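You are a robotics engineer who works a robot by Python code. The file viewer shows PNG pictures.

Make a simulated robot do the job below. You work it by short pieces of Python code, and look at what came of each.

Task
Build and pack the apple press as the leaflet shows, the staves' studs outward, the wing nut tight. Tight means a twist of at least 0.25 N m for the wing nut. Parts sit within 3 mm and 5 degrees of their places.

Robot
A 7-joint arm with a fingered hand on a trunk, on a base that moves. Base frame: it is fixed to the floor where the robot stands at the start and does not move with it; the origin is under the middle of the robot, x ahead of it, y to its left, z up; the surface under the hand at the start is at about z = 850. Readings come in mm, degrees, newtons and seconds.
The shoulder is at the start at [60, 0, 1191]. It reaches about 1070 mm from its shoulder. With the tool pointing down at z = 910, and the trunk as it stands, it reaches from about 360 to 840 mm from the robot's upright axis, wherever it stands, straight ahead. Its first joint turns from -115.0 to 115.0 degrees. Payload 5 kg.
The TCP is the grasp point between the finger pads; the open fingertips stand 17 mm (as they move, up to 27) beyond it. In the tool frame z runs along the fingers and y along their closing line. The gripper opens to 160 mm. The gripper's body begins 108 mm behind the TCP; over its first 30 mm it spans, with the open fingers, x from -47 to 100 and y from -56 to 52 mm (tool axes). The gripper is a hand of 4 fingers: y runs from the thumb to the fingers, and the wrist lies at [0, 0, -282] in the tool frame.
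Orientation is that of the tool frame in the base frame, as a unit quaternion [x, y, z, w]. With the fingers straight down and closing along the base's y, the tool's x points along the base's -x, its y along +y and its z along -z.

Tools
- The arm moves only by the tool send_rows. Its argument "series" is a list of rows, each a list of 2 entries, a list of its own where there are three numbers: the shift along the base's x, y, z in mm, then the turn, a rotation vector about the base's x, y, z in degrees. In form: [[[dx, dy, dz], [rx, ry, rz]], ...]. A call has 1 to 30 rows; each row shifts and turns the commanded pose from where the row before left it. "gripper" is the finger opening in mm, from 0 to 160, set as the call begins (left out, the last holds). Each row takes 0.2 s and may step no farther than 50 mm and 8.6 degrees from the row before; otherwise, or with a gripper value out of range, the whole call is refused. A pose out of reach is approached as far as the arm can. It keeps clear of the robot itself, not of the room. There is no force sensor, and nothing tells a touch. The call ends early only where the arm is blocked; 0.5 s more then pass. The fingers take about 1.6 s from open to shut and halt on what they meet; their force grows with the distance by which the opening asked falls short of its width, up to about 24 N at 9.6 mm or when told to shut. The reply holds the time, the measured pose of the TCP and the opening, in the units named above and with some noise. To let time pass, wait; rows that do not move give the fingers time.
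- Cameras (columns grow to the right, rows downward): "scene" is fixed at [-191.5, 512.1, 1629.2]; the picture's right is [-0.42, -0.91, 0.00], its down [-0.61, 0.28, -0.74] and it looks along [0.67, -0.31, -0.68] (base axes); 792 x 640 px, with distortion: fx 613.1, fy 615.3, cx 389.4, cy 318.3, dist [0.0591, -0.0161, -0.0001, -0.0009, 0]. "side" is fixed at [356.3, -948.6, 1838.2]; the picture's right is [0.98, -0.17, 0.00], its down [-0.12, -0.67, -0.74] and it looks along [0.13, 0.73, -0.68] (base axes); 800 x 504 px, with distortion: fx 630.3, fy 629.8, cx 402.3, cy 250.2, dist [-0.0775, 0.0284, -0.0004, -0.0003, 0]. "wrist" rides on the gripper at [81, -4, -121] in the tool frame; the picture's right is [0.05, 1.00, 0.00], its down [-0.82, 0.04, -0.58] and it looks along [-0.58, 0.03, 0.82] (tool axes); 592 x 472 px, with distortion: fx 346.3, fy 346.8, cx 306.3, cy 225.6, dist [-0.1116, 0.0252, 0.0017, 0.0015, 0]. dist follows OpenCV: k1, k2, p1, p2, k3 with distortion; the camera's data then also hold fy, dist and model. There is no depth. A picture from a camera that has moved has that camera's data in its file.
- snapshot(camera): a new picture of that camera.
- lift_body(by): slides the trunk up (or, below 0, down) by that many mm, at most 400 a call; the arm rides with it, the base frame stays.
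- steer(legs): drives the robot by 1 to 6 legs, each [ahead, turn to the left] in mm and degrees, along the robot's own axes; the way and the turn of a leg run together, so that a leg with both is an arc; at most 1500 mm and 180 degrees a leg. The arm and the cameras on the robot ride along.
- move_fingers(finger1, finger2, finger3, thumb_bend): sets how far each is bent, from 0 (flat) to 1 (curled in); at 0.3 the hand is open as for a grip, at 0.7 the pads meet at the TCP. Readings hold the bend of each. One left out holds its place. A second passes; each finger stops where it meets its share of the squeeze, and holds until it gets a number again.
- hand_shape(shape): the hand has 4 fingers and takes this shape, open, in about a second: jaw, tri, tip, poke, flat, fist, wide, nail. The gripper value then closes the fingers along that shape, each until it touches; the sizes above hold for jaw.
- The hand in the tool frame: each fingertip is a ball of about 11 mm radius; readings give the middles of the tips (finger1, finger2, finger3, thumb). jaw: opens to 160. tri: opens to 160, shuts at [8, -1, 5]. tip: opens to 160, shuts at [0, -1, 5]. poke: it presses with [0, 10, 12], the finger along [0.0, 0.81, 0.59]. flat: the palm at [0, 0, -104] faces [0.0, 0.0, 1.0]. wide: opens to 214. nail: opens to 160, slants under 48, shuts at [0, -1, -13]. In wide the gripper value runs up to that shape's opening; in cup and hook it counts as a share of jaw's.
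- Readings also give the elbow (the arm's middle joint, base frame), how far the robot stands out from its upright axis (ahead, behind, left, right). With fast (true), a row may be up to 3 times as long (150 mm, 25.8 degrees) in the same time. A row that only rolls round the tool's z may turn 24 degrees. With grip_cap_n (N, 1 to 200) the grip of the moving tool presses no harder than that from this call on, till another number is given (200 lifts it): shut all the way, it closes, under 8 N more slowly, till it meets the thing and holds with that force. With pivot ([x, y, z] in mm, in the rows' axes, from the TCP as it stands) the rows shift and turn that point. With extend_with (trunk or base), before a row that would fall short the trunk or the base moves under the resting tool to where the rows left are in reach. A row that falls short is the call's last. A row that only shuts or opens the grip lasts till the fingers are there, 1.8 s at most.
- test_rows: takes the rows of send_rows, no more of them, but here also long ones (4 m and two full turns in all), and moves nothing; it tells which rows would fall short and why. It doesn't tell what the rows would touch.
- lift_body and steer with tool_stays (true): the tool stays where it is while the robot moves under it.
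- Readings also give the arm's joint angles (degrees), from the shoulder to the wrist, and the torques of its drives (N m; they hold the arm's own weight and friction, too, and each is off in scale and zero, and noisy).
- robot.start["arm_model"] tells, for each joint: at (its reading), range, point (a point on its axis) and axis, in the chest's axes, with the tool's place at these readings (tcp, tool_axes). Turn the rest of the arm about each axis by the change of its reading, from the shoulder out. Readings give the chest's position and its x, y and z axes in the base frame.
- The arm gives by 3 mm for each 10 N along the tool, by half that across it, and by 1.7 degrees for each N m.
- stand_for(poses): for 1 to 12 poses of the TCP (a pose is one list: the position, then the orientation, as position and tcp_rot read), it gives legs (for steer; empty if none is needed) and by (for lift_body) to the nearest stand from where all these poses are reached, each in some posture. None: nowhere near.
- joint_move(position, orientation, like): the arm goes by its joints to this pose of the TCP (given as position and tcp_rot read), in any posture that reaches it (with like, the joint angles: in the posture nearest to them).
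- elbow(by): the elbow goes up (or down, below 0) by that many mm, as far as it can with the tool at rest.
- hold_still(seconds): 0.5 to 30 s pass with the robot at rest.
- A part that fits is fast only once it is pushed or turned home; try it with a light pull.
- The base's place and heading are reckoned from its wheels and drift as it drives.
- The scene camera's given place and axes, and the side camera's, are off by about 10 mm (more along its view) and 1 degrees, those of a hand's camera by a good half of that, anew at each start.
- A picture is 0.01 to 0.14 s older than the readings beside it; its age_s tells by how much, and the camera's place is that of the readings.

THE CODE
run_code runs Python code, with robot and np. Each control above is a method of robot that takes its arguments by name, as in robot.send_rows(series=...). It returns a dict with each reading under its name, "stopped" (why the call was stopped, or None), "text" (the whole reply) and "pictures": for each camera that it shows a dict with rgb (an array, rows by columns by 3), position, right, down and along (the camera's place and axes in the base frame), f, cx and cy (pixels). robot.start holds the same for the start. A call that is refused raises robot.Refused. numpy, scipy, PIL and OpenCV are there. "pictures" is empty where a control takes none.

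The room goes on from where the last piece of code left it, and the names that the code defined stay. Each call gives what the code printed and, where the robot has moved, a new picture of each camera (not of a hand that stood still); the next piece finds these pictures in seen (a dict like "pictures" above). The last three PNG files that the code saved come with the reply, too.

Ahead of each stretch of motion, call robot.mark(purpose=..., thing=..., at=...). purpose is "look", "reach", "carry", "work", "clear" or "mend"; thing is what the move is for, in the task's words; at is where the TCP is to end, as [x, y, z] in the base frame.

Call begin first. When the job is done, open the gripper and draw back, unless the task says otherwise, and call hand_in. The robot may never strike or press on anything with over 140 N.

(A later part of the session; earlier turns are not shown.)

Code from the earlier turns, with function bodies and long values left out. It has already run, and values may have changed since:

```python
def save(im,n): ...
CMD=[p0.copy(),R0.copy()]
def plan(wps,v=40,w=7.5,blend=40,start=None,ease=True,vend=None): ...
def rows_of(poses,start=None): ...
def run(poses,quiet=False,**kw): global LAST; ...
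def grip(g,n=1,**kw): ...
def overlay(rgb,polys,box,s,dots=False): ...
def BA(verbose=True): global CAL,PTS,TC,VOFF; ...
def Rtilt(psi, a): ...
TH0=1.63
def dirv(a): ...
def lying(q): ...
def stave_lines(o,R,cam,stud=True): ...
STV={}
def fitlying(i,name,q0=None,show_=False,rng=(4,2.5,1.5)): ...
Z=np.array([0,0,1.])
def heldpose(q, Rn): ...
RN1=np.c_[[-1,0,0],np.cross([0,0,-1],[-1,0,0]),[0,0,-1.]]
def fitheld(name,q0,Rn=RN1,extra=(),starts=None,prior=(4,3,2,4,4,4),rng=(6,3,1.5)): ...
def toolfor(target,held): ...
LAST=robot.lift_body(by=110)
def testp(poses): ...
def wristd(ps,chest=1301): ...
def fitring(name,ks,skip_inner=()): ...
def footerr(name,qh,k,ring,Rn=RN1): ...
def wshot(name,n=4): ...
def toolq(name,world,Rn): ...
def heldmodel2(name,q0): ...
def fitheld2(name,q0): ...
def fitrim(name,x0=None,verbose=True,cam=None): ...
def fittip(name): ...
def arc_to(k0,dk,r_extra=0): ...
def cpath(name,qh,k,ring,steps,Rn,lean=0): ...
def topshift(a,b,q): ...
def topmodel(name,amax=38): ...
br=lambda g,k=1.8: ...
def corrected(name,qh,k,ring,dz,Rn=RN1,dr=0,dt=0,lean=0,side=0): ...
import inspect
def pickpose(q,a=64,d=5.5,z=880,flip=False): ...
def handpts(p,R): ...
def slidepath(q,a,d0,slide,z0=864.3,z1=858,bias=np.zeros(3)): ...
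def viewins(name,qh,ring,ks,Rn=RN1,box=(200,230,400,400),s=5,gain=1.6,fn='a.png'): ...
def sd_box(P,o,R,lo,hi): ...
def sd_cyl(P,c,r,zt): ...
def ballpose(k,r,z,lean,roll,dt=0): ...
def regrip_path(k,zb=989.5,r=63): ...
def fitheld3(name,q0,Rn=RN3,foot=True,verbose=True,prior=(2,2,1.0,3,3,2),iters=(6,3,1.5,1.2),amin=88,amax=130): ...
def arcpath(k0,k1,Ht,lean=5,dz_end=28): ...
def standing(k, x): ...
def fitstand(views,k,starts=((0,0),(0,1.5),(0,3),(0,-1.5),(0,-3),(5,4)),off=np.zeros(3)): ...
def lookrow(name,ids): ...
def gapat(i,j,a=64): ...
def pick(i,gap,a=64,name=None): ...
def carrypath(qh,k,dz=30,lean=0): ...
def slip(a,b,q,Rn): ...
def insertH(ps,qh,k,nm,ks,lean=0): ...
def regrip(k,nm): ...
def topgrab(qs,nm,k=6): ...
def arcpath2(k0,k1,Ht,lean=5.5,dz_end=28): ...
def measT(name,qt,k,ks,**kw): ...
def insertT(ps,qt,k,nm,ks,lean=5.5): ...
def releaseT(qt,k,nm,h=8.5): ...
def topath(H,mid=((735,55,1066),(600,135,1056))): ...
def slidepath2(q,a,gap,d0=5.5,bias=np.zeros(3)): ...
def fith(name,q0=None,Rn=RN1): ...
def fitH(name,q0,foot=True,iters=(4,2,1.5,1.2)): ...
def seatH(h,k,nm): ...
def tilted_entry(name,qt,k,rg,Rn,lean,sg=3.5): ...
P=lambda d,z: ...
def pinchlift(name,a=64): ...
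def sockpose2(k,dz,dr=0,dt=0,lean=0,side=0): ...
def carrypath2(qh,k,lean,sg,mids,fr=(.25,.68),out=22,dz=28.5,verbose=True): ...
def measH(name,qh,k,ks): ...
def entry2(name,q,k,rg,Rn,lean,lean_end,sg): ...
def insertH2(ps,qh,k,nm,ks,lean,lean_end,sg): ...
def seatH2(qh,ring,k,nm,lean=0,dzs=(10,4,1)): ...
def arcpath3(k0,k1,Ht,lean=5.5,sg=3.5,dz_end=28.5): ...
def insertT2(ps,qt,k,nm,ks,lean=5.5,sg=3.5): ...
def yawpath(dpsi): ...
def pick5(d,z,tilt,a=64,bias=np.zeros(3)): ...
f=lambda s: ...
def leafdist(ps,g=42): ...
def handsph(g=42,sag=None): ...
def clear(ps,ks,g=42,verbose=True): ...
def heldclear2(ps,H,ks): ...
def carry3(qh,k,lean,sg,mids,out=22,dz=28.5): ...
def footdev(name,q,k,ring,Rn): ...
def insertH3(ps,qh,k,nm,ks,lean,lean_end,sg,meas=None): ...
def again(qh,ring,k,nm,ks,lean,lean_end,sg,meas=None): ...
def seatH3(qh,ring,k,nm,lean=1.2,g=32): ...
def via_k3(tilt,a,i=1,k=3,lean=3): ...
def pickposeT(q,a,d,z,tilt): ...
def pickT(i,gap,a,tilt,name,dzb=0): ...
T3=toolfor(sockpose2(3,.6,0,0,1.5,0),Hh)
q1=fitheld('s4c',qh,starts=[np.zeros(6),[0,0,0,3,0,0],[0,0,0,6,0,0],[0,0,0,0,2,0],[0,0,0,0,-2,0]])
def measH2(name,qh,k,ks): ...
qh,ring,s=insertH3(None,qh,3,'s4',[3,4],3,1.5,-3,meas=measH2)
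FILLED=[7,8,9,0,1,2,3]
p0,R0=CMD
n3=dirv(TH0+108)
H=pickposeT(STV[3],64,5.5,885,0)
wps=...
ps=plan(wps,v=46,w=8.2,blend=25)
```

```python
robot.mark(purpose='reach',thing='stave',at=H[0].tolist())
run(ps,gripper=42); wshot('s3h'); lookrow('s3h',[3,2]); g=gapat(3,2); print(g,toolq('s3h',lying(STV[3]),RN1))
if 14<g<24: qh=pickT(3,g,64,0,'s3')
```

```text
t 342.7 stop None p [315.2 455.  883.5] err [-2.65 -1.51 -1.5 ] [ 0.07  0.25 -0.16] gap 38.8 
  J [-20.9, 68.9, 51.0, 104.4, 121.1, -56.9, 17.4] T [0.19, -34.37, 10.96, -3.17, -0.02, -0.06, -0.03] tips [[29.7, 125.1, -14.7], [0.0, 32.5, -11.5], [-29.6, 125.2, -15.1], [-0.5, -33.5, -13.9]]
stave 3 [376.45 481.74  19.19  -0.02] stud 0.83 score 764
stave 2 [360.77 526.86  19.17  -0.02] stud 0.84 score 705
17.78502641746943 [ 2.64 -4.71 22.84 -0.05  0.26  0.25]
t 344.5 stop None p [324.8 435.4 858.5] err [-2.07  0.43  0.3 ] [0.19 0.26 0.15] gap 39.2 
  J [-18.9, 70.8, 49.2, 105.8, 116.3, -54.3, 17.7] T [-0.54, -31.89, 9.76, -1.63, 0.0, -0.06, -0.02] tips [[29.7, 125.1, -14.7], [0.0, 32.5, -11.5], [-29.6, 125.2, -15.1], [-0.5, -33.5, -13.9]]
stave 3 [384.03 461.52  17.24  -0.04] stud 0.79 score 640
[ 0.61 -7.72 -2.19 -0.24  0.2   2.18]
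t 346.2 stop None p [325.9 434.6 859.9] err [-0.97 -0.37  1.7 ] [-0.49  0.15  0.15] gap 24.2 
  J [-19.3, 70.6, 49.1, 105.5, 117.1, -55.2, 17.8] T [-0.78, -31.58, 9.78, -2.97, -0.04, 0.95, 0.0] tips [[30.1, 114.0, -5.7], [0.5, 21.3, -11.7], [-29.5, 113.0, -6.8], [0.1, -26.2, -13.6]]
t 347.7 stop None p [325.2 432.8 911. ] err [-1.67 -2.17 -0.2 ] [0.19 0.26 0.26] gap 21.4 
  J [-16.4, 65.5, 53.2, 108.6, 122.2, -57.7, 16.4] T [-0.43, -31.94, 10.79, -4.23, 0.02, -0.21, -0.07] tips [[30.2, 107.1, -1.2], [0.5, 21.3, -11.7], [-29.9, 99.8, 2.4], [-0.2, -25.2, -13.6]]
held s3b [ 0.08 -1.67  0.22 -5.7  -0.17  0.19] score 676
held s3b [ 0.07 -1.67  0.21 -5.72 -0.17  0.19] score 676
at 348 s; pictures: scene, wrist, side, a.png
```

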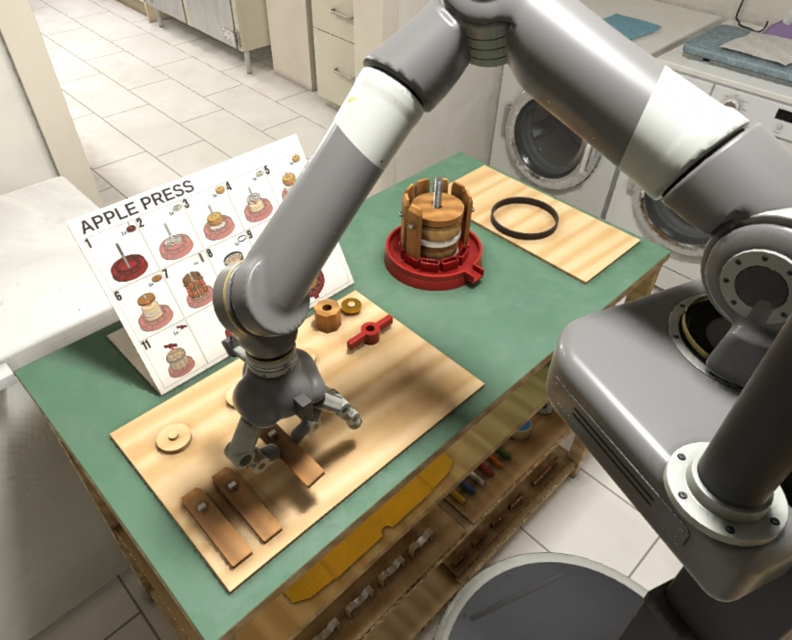

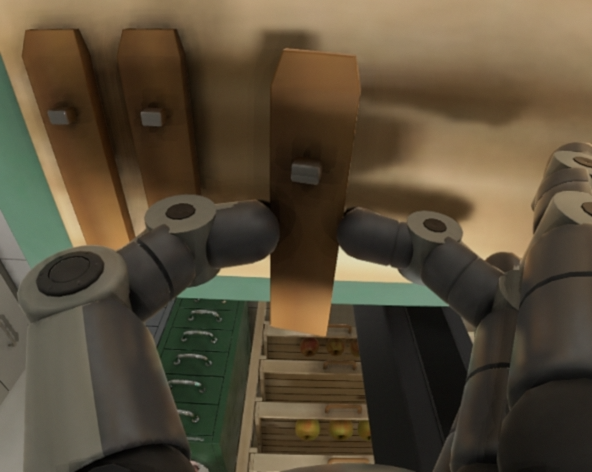

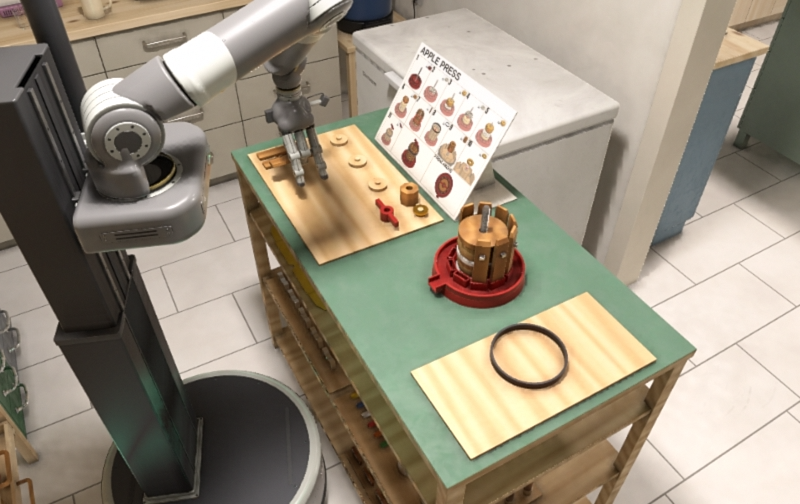

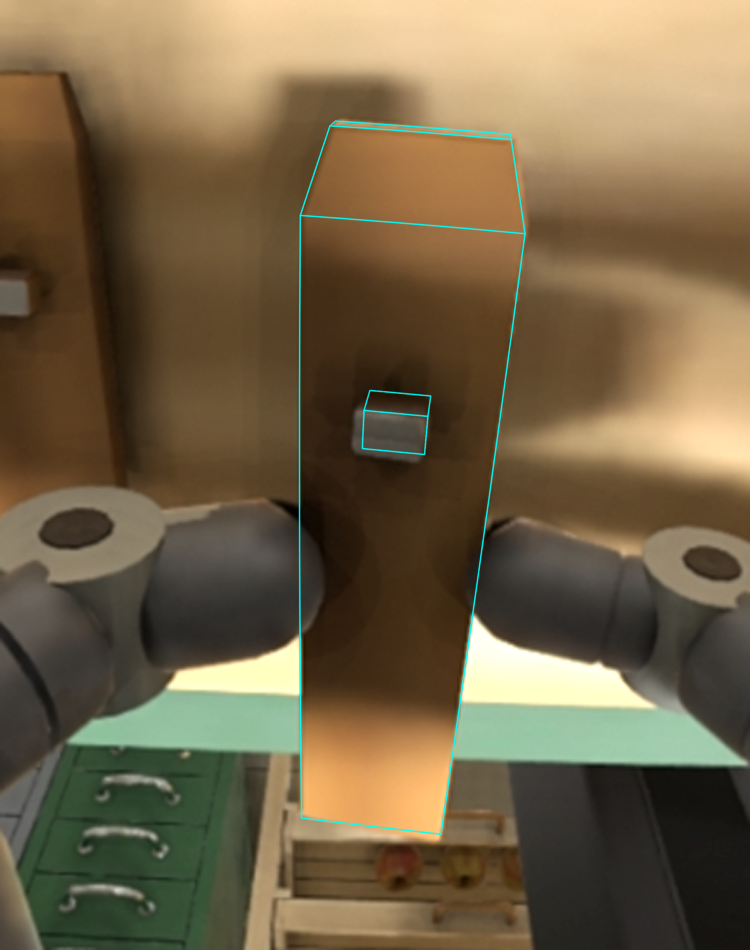

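```python
def fitroll(name,q):
    q=np.array(q,float); q[3]=0
    q=fitheld(name,q,starts=[[0,0,0,r,0,0] for r in (2,-2,-6,-9,-12)]); return fitheld(name,q,starts=[np.zeros(6)],rng=(2,1.5))
qh=fitroll('s3b',qh); Hh=heldpose(qh,RN1)
save(overlay(br('s3b',1.3),stave_lines(*Hh,TC),(150,0,450,380),2.5),'a.png')
qp=qh.copy(); qp[3]*=.75; Hh=heldpose(qp,RN1)
T3=toolfor(sockpose2(4,.6,0,0,1.5,0),Hh); print('wrist',T3[0]-282*T3[1][:,2])
ps=carry3(qp,4,3,-3,[(430,320,980,-85,5),(540,160,1000,-105,38),(608,78,988,-116,74)],out=25)
print(robot.test_rows(series=rows_of(ps+[T3]))['text']); cl=clear(ps+[T3],FILLED,g=22)
```

```text
held s3b [ 0.19 -1.53 -0.43 -9.71 -0.45  0.17] score 985
held s3b [  0.27  -1.46  -0.83 -11.85  -0.43   0.12] score 721
wrist [393.76 156.38 931.49]
19 380
every row is in reach
[('table', 38), ('table', 51), ('table', 66), ('table', 81), ('table', 92), ('table', 90), ('table', 87), ('table', 84), ('nut', 72), ('nut', 68), ('nut', 60), ('nut', 54), ('table', 55), ('table', 49), ('base', 42), ('base', 23), ('base', 15), ('base', 9), ('stack', 5)]
[('stack', 83.8, 56), ('st3', 71.8, 71), ('st3', 54.5, 72), ('st3', 43.2, 72), ('st3', 33.9, 70), ('st3', 20.4, 12), ('st3', 8.1, 12)]
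leaflet 119
every row is in reach
fingertips at the last pose, as now bent (base frame): [[599.0, -61.0, 972.0], [627.0, 21.0, 941.0], [606.0, -57.0, 912.0], [646.0, 63.0, 941.0]]
[('table', 47.8, 36), ('table', 60.9, 36), ('table', 77.1, 36), ('nut', 77.5, 56), ('nut', 87.6, 56), ('nut', 97.3, 56), ('nut', 99.9, 36), ('nut', 105.4, 36), ('nut', 109.3, 70), ('table', 111.1, 36), ('stack', 101.2, 56), ('stack', 91.9, 56), ('stack', 83.8, 56), ('st3', 71.8, 71), ('st3', 54.6, 72), ('st3', 43.2, 72), ('st3', 33.8, 70), ('st3', 20.3, 12), ('st3', 7.9, 12), ('st3', 5.4, 12)]
at 348 s; pictures: scene, wrist, side, a.png
```

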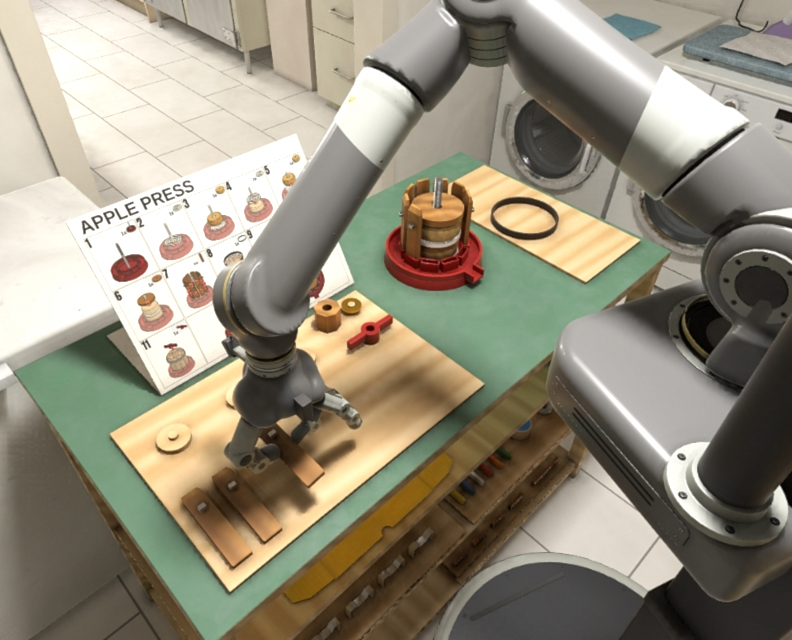

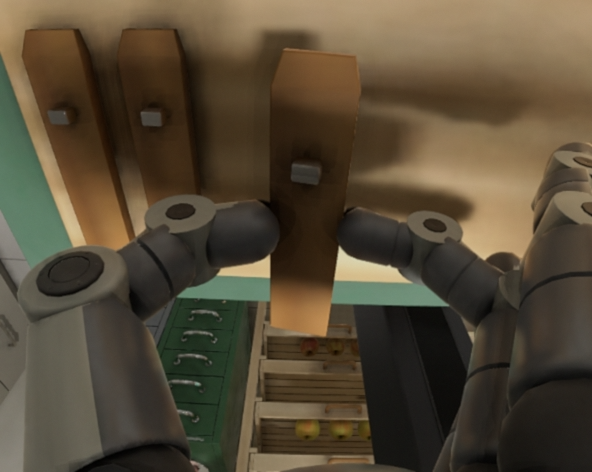

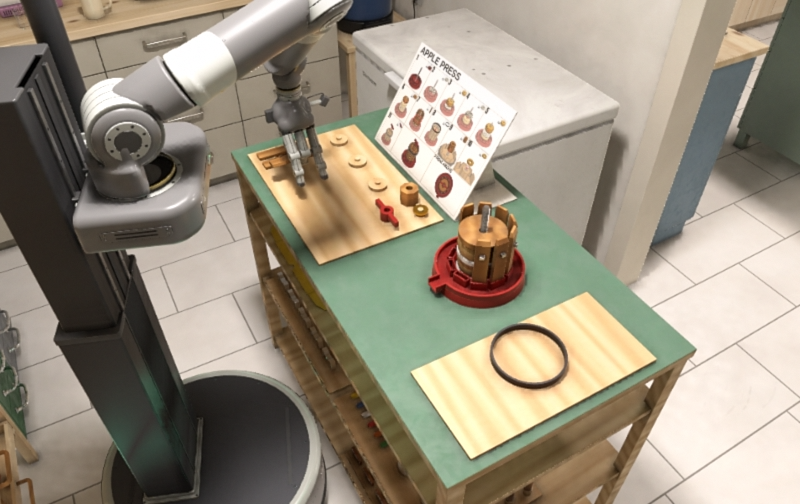

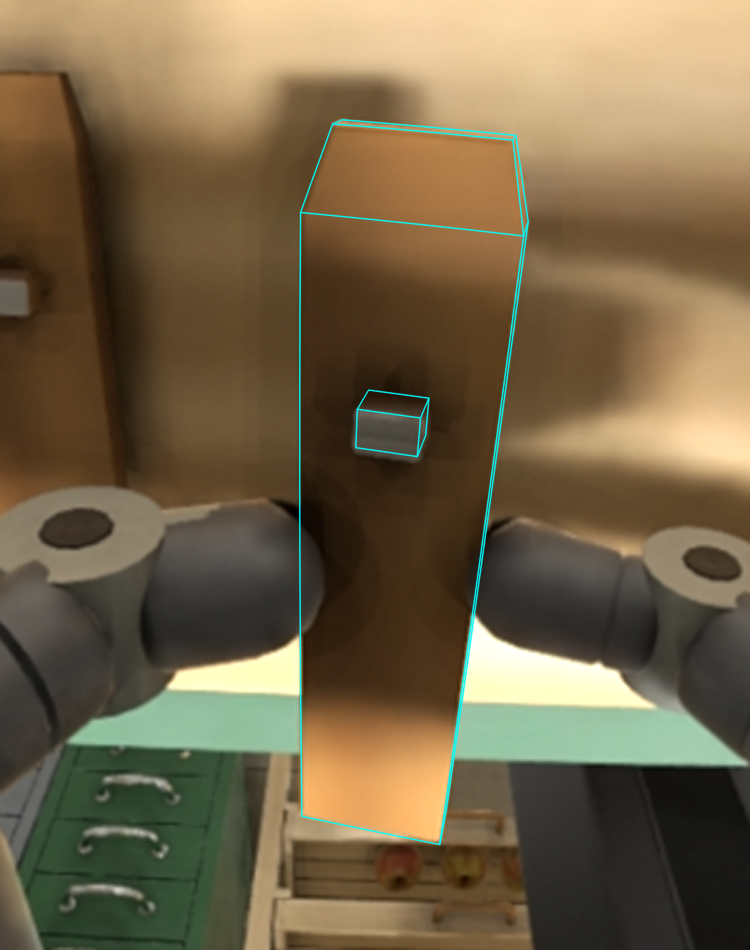

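```python
robot.mark(purpose='carry',thing='stave',at=T3[0].tolist())
run(ps); wshot('s3c'); qh=fitroll('s3c',qp)
qh,ring,s=insertH3(None,qh,4,'s3',[4,5],3,1.5,-3,meas=measH2)
```

```text
t 351.9 stop None p [645.3  33.6 969.3] err [-0.14 -0.2   0.77] [-0.    0.31  0.08] gap 21.6 
  J [-24.2, 77.6, 0.7, 111.3, 94.1, -124.3, 142.1] T [0.26, -35.29, -1.72, -0.17, 0.08, -1.57, -0.18] tips [[30.2, 107.1, -1.2], [0.7, 20.3, -11.6], [-29.9, 99.8, 2.4], [-0.2, -25.2, -13.6]]
held s3c [ 0.09 -1.29 -0.72 -9.68 -0.02  0.1 ] score 1019
held s3c [ 0.11 -1.3  -0.77 -9.86  0.05  0.15] score 775
held3 s3c [  0.84  -1.24  -1.25 -11.1    0.06   0.19] n 94 med 0.22
fit [702.14  -0.19 891.55] n 43 med 0.18
foot: radial 0.94 tangent -0.18 above mouth 8.42 | lean out 3.22 side -3.04 yaw -2.15
held3 s3d [ 0.76 -0.74 -1.24 -9.52  0.03  0.09] n 95 med 0.22
fit [702.14   0.09 891.88] n 44 med 0.15
foot: radial 0.22 tangent -0.50 above mouth 2.15 | lean out 3.25 side -2.98 yaw 1.45
t 354.2 stop None p [649.1  33.1 955.1] err [-0.64 -0.88  0.58] [0.29 0.06 0.14] gap 21.7 
  J [-22.6, 78.1, 1.5, 110.7, 90.8, -122.7, 138.7] T [-0.35, -35.94, -0.93, -0.19, 0.13, -1.46, -0.15] tips [[30.2, 107.1, -1.2], [0.1, 21.5, -11.8], [-29.9, 99.8, 2.4], [0.0, -24.9, -13.8]]
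slip px: edges [-0.05 -0.8 ] stud [ 0.75 -1.  ]
foot: radial -0.71 tangent 0.66 above mouth -5.53 | lean out 1.70 side -1.12 yaw 0.14
at 354 s; pictures: scene, wrist, side, b.png, a.png
```

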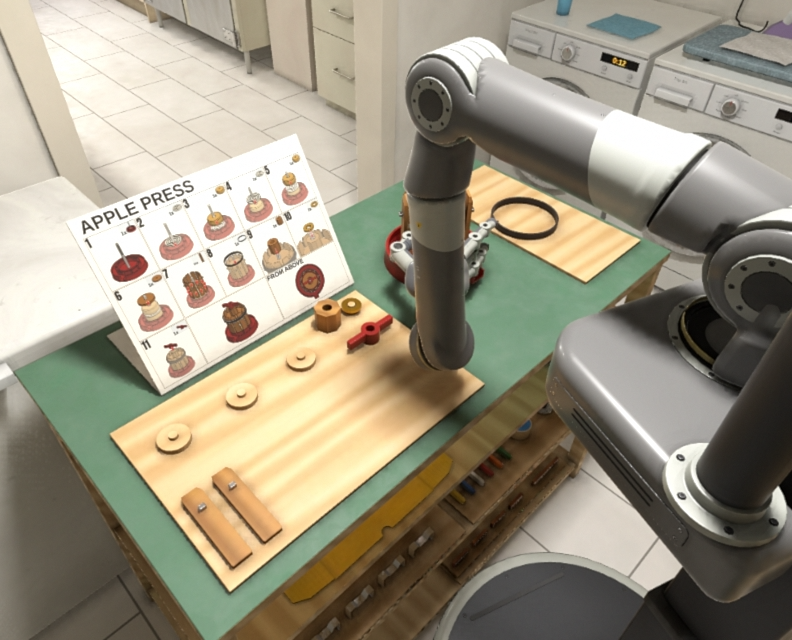

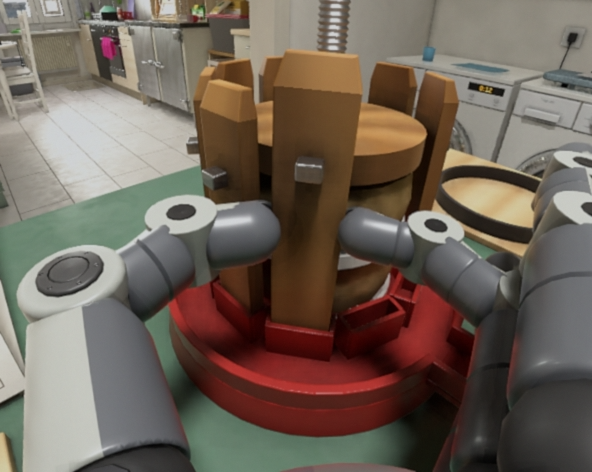

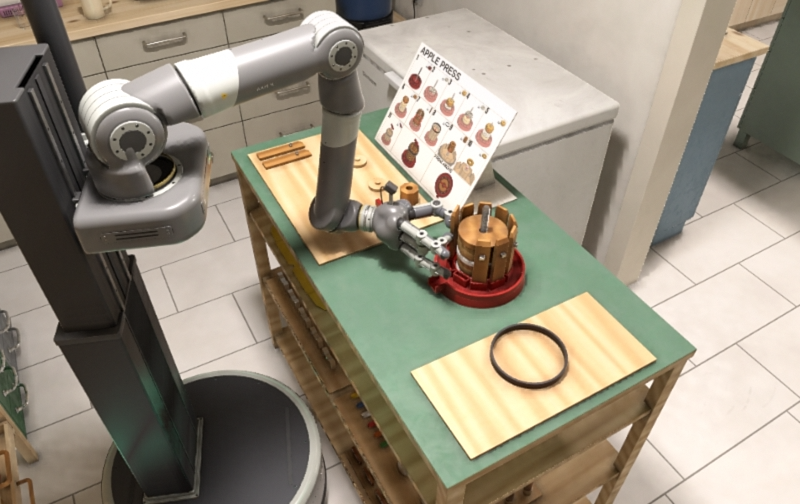

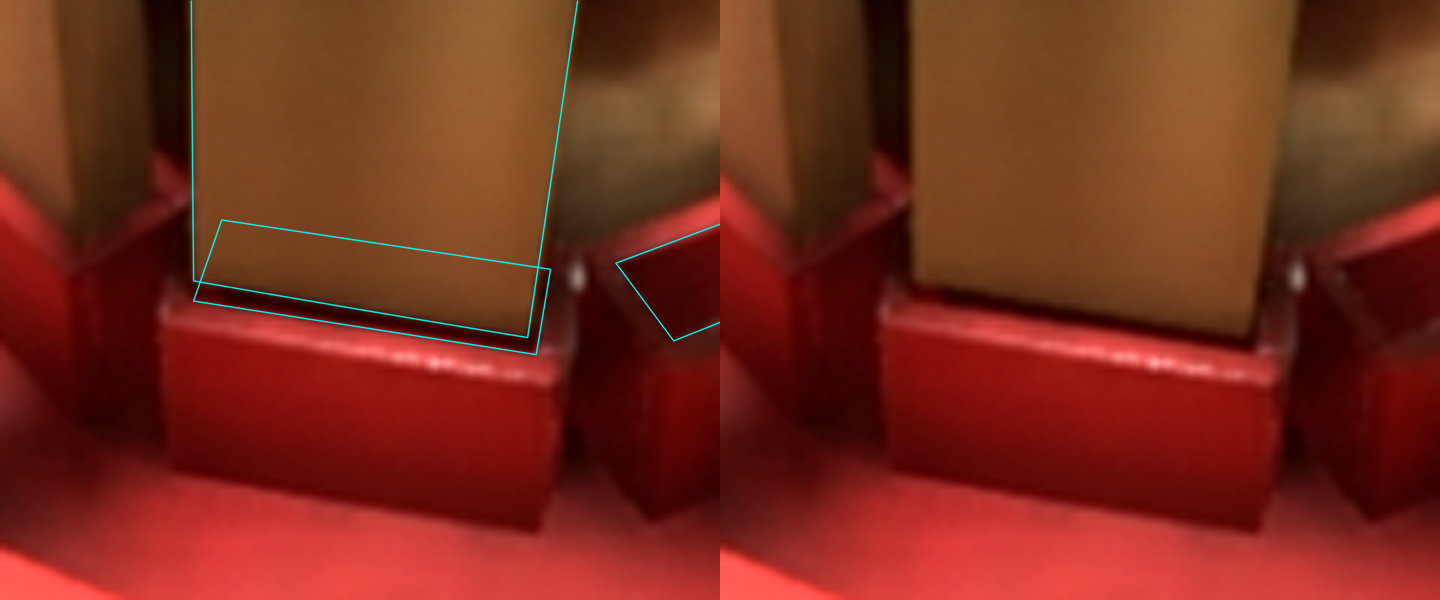

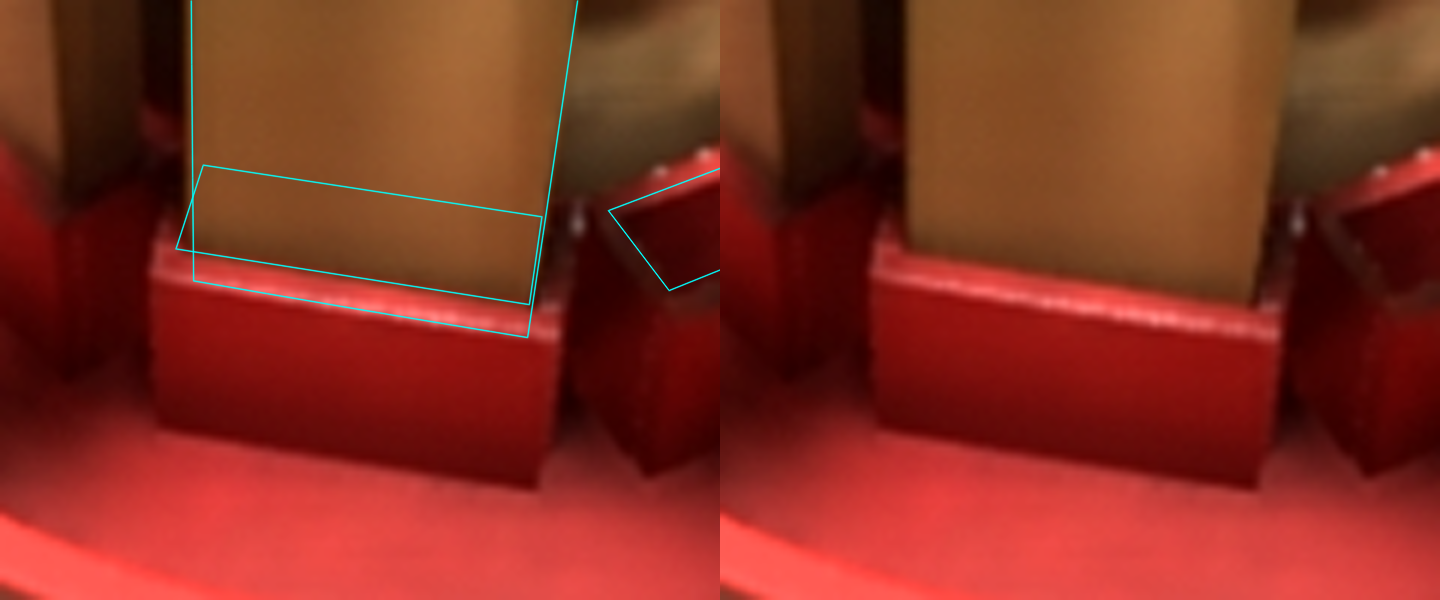

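```python
x=seatH3(qh,ring,4,'s3',lean=1.2,g=34); FILLED=[7,8,9,0,1,2,3,4]
p0,R0=CMD; n4=dirv(TH0+144)
H=pickposeT(STV[2],64,5.5,885,0)
wps=[(p0+n4*30+Z*12,R0),(np.array([575,120,990.]),Rtilt(-108,-56)),(np.array([450,310,985.]),Rtilt(-86,-18)),(H[0]+[25,-30,48],H[1]),H]
ps=plan(wps,v=46,w=8.2,blend=25); print(len(ps),min(wristd(ps))); testp(ps); cl=clear(ps,FILLED); print(min(leafdist(ps)))
Hh=heldpose([0,-1.5,0,-8,0,0],RN1)
for k,mids in ((5,[(420,320,975,-74,5),(540,120,990,-78,35),(590,30,985,-80,72)]),(6,[(420,300,970,-68,5),(530,70,975,-58,25),(585,-40,975,-48,62)])):
    w=[ps[i] for i in (1,4,7,10,13,-1)]+[(np.array(m[:3],float),Rtilt(m[3],-m[4])) for m in mids]+[toolfor(sockpose2(k,dz,dr,0,3,-3),Hh) for dz,dr in((36,24),(28,0),(1,0))]
    print(k,robot.test_rows(series=rows_of(w))['text'].split('\n')[0])
```

```text
t 355.1 stop None p [650.3  33.2 940.3] err [-1.16 -1.29  0.65] [0.06 0.22 0.14] gap 21.7 
  J [-22.4, 79.7, 1.8, 109.1, 89.7, -121.5, 136.8] T [-1.35, -34.7, -0.94, -0.5, 0.13, -1.26, -0.09] tips [[30.2, 107.1, -1.2], [0.1, 21.5, -11.8], [-29.9, 99.8, 2.4], [0.0, -24.9, -13.8]]
t 356.6 stop None p [650.3  33.3 940.3] err [-1.16 -1.19  0.65] [0.08 0.3  0.12] gap 32.9 
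  J [-22.3, 79.6, 1.8, 109.1, 89.6, -121.4, 136.7] T [-0.09, -34.75, -1.7, -0.71, 0.05, -1.59, -0.03] tips [[30.3, 124.5, -13.5], [-0.7, 27.5, -11.4], [-29.9, 121.0, -10.6], [-0.3, -30.2, -14.2]]
socket 4 dz,lean,dr,dt,side [0.26 0.22 0.14 0.98 0.11] score 854
19 377
every row is in reach
[('st4', 8.9, 69), ('st4', 24.1, 71), ('st4', 35.3, 71), ('st4', 50.8, 71), ('st4', 61.8, 56), ('st4', 65.3, 56), ('st4', 78.6, 56), ('block', 98.3, 15), ('nut', 95.2, 36), ('nut', 89.0, 36), ('nut', 88.6, 36), ('nut', 91.9, 36), ('nut', 87.2, 56), ('table', 87.0, 36), ('table', 77.9, 36), ('table', 68.6, 36), ('table', 48.5, 36), ('table', 26.3, 36), ('table', 15.0, 36)]
101
5 every row is in reach
6 every row is in reach
at 357 s; pictures: scene, wrist, side, a.png
```

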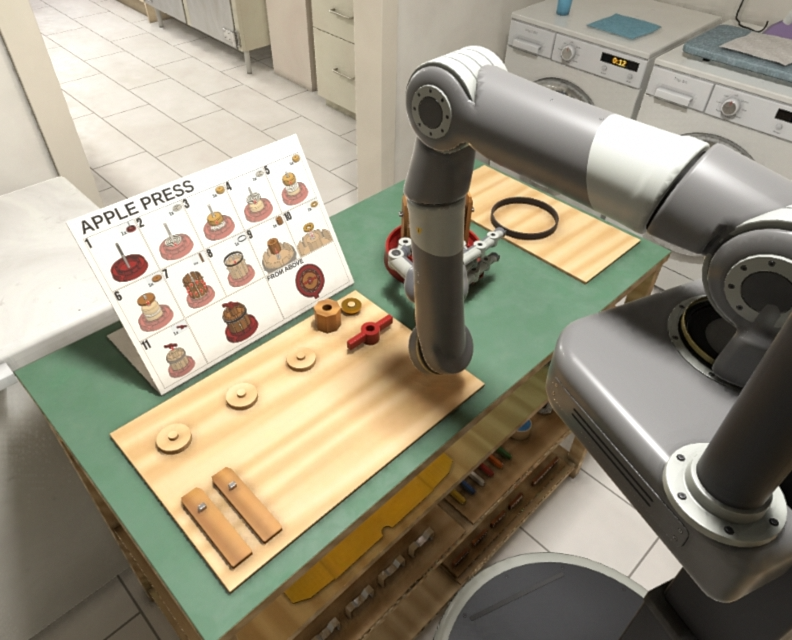

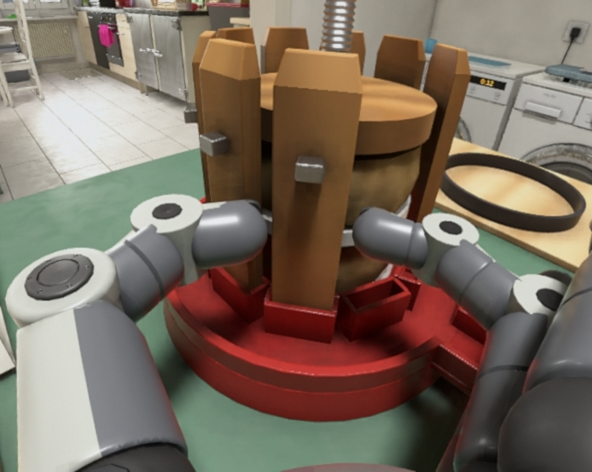

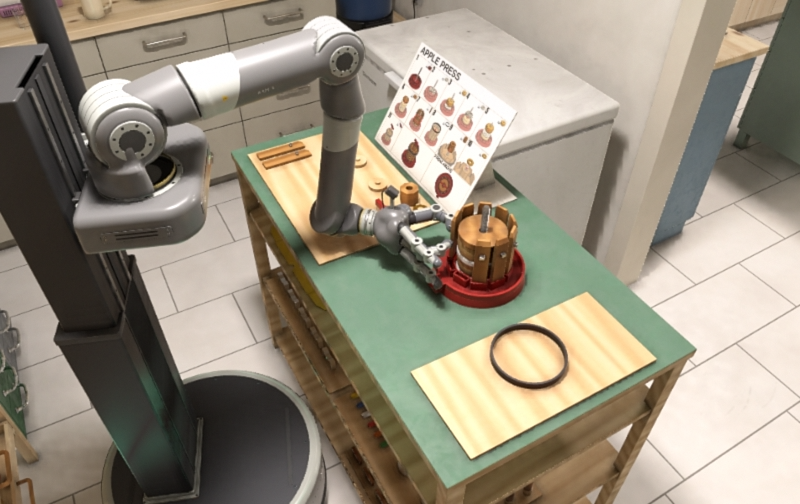

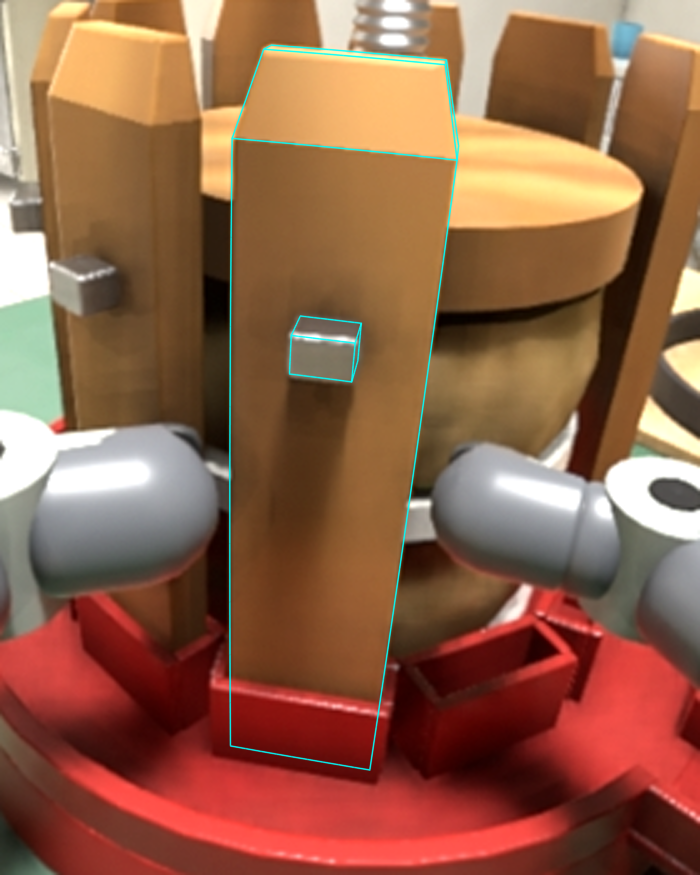

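```python
robot.mark(purpose='reach',thing='stave',at=H[0].tolist())
run(ps,gripper=42); wshot('s2h'); lookrow('s2h',[2,1]); g=gapat(2,1); print(g,toolq('s2h',lying(STV[2]),RN1))
if 14<g<24:
    qh=pickT(2,g,64,0,'s2',dzb=0.9)
    if qh is not None:
        qh=fitroll('s2b',qh); save(overlay(br('s2b',1.3),stave_lines(*heldpose(qh,RN1),TC),(150,0,450,380),2.5),'a.png')
```

```text
t 361.0 stop None p [301.2 499.6 885.1] err [-0.93 -1.05  0.1 ] [-0.13  0.09 -0.3 ] gap 40.0 
  J [-26.9, 70.2, 50.6, 98.0, 125.1, -58.8, 17.5] T [0.35, -36.54, 11.16, -4.16, -0.03, -0.07, -0.06] tips [[30.3, 124.5, -13.5], [-0.5, 31.0, -11.5], [-30.0, 125.2, -15.0], [-0.7, -34.8, -13.2]]
stave 2 [361.99 527.43  18.79  -0.02] stud 0.84 score 651
stave 1 [345.62 573.23  19.11  -0.01] stud 0.78 score 641
18.279662263352222 [ 2.33 -7.02 24.12  0.11  0.18  0.12]
t 362.9 stop None p [309.  483.1 864. ] err [-1.89  1.9   4.9 ] [0.64 0.34 0.21] gap 41.1 
  J [-25.3, 71.3, 48.8, 99.8, 121.1, -55.1, 17.3] T [0.65, -30.3, 6.02, -1.6, -0.02, -0.94, -0.12] tips [[30.3, 124.5, -13.5], [-0.5, 31.0, -11.5], [-30.0, 125.2, -15.0], [-0.1, -33.6, -15.3]]
stave 2 [367.09 509.88  18.55  -0.03] stud 0.35 score 206
[-0.29 -7.65  3.01 -0.67  0.13  0.43]
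t 367.9 stop None p [310.8 480.2 864.9] err [-0.09 -1.    5.8 ] [-0.55 -0.21  0.32] gap 0.0 
  J [-26.0, 71.2, 48.5, 99.2, 122.3, -56.7, 17.5] T [-1.09, -29.87, 8.11, -2.84, -0.03, 0.85, -0.08] tips [[30.3, 107.6, -1.5], [0.5, 1.8, -13.6], [-30.1, 106.6, -1.3], [0.5, -18.2, -16.1]]
t 369.5 stop None p [309.3 480.2 912.3] err [-1.59 -1.    0.2 ] [0.08 0.24 0.1 ] gap 0.0 
  J [-23.3, 66.6, 52.2, 102.2, 126.4, -59.1, 16.8] T [-0.71, -33.63, 10.88, -4.53, 0.05, -0.24, -0.11] tips [[30.4, 100.2, 1.8], [-0.2, 2.9, -11.8], [-29.5, 99.8, 2.5], [-0.5, -17.2, -15.7]]
held s2b [-2.18 -5.89  2.5   0.57 -4.09  1.96] score 206
held s2b [-2.16 -5.87  2.49  0.59 -4.13  1.86] score 180
held s2b [-2.05 -5.93  2.23  0.75 -3.99  1.97] score 226
held s2b [-2.18 -5.89  2.51  0.51 -4.12  1.91] score 196
at 369 s; pictures: scene, wrist, side, a.png
```

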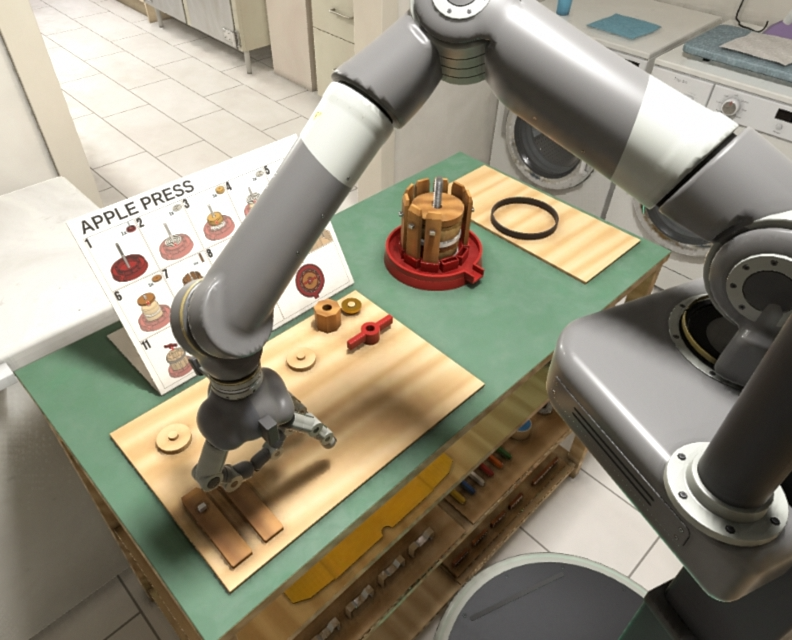

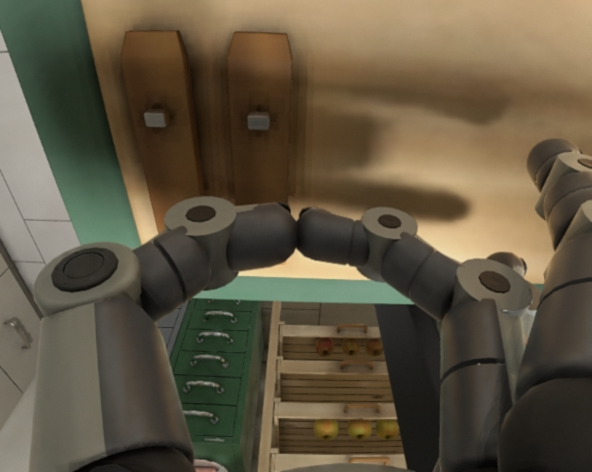

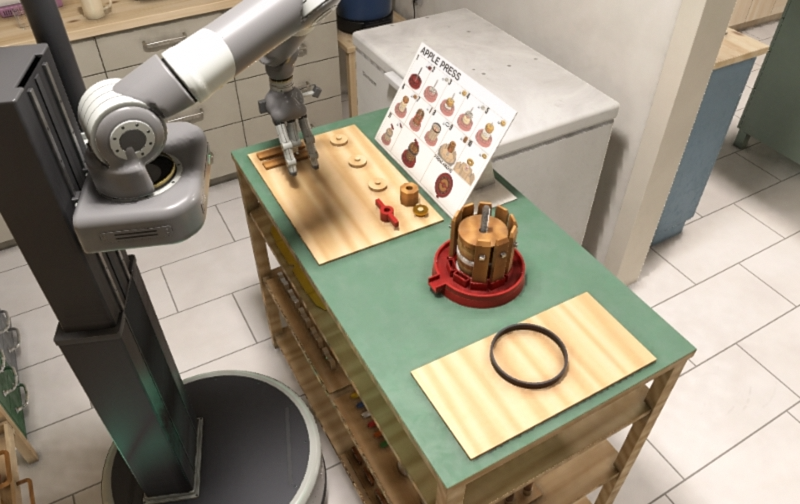

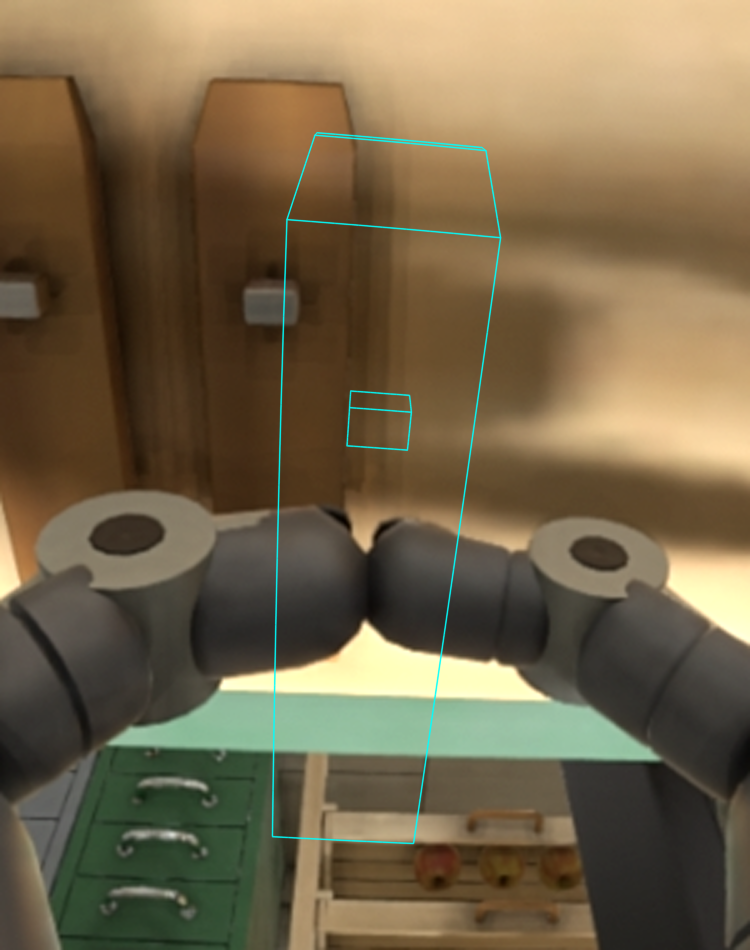

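```python
STV[2]=fitlying(2,'s2b'); STV[1]=fitlying(1,'s2b'); H=pickposeT(STV[2],64,5.5,884,0)
robot.mark(purpose='mend',thing='stave',at=H[0].tolist())
ps=plan([H],v=7,w=8); print(len(ps)); run(ps,gripper=42)
if LAST['finger_gap']<38: grip(42,1)
wshot('s2h'); lookrow('s2h',[2,1]); g=gapat(2,1); print(g,toolq('s2h',lying(STV[2]),RN1))
```

```text
stave 2 [362.23 525.05  18.78  -0.02] stud 0.8 score 544
stave 1 [345.6  572.91  19.11  -0.01] stud 0.8 score 869
7
t 371.1 stop None p [302.1 499.3 884.5] err [-1.3   0.06  0.5 ] [-0.04  0.23  0.22] gap 41.6 
  J [-26.9, 70.2, 50.4, 98.1, 125.0, -58.5, 17.4] T [-0.42, -36.54, 10.2, -4.23, -0.07, -0.02, 0.06] tips [[30.2, 125.5, -15.2], [-0.4, 32.3, -11.8], [-30.3, 125.3, -14.5], [0.6, -33.4, -14.2]]
stave 2 [362.45 525.28  18.52  -0.03] stud 0.8 score 623
stave 1 [345.52 573.59  19.27  -0.03] stud 0.8 score 775
20.35605313324602 [ 1.8  -5.91 23.07 -0.03  0.22  0.5 ]
at 371 s; pictures: scene, wrist, side, a.png
```

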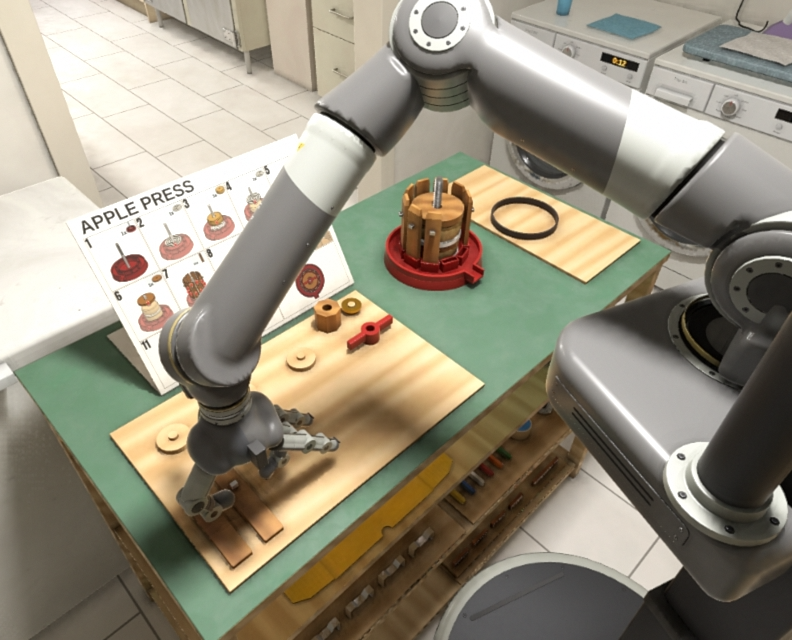

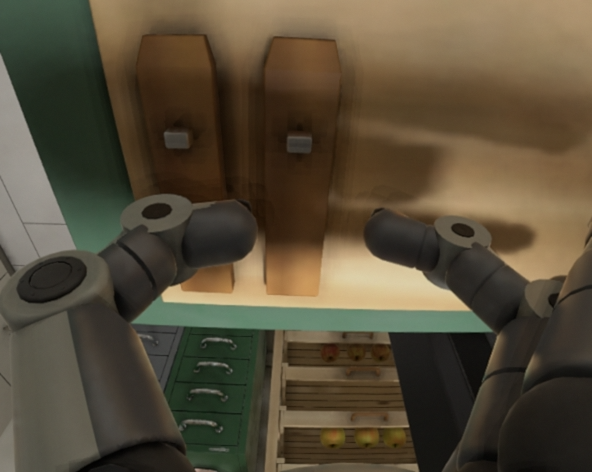

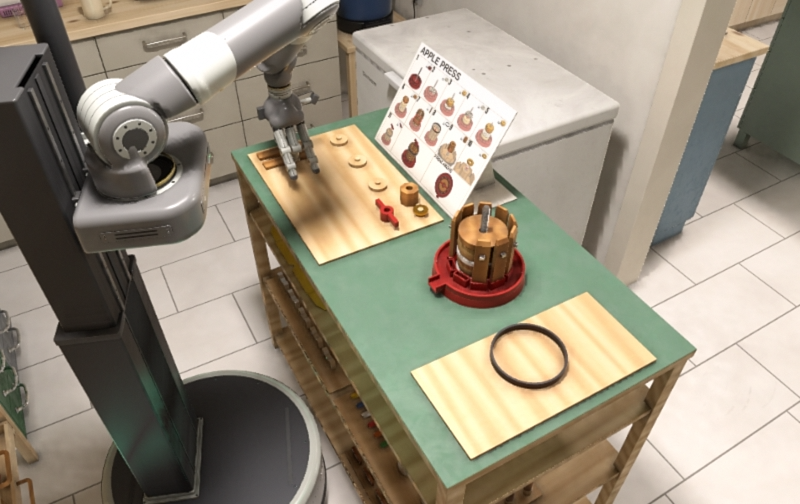

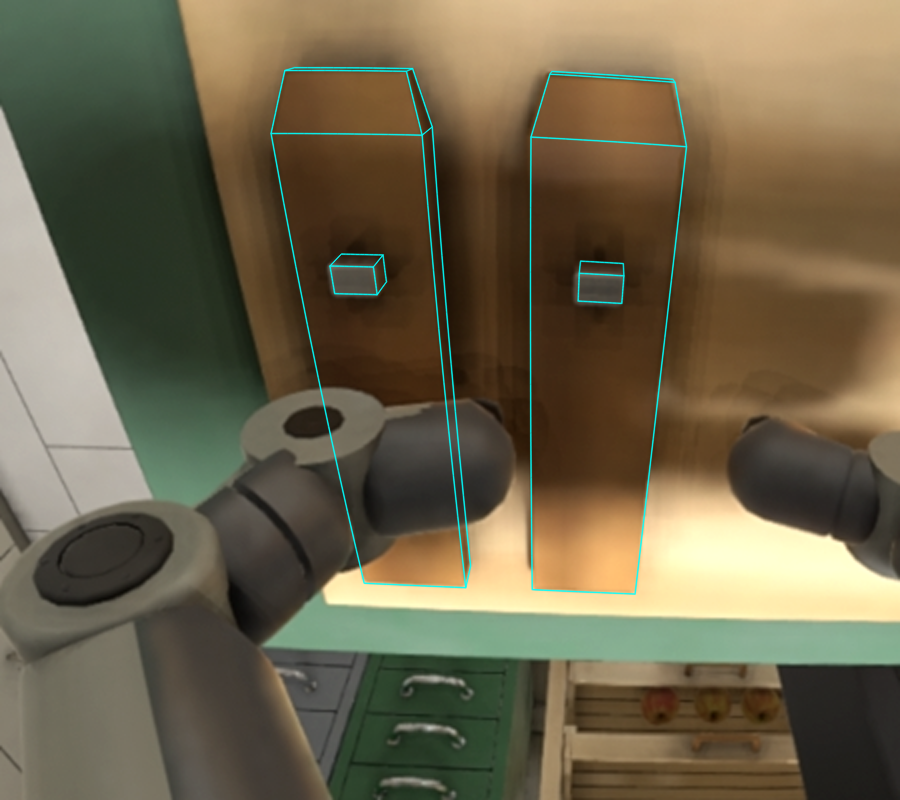

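```python
src=inspect.getsource(pickT).replace("if abs(qq[1])>12 or abs(qq[5])>8: return None","if abs(qq[1])>12 or abs(qq[5])>8 or pose(LAST)[0][2]-CMD[0][2]>4: return None").replace("grip(0,2,grip_cap_n=5); p,R=CMD","grip(0,2,grip_cap_n=5)\n    if LAST['finger_gap']<15: return None\n    p,R=CMD")
exec(src)
qh=pickT(2,g,64,0,'s2',dzb=-1.1)
if qh is not None:
    qh=fitroll('s2b',qh); save(overlay(br('s2b',1.3),stave_lines(*heldpose(qh,RN1),TC),(150,0,450,380),2.5),'a.png')
```

```text
t 372.9 stop None p [309.5 479.9 859.4] err [-1.19 -0.7   2.3 ] [ 0.4   0.41 -0.1 ] gap 41.8 
  J [-25.1, 72.2, 48.8, 99.6, 120.2, -55.4, 18.3] T [-0.78, -32.81, 8.85, -2.45, 0.03, -0.38, -0.04] tips [[30.2, 125.5, -15.2], [-0.4, 32.3, -11.8], [-30.3, 125.3, -14.5], [0.6, -33.4, -14.2]]
stave 2 [367.25 506.05  16.68  -0.02] stud 0.78 score 647
[-0.89 -8.18 -1.09 -0.47  0.24  1.67]
t 374.8 stop None p [309.7 479.4 860.3] err [-0.99 -1.2   3.2 ] [-0.7  0.  -0.1] gap 24.1 
  J [-25.8, 72.2, 48.6, 99.0, 121.3, -56.7, 18.4] T [-1.44, -32.06, 9.81, -3.81, 0.0, 1.04, -0.06] tips [[30.3, 114.5, -6.4], [0.5, 20.2, -11.5], [-30.1, 114.5, -5.8], [0.5, -25.3, -15.7]]
t 376.3 stop None p [308.2 480.4 911.7] err [-2.49 -0.2   1.6 ] [-0.04  0.23 -0.1 ] gap 20.2 
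  J [-23.6, 66.8, 51.8, 102.1, 126.2, -58.7, 17.3] T [-0.61, -34.24, 10.11, -4.69, -0.09, -0.28, -0.2] tips [[30.5, 109.3, -2.7], [-0.1, 20.0, -11.1], [-30.6, 105.5, -0.1], [0.0, -24.9, -12.9]]
held s2b [-0.32 -1.64  1.67  0.64  0.14  0.12] score 752
held s2b [-0.29 -1.64  1.64  0.78  0.15  0.12] score 746
held s2b [-0.36 -1.18  1.02 -9.6  -0.01  0.12] score 907
held s2b [-0.41 -1.49  1.83 -1.97  0.03  0.16] score 727
at 376 s; pictures: scene, wrist, side, a.png
```

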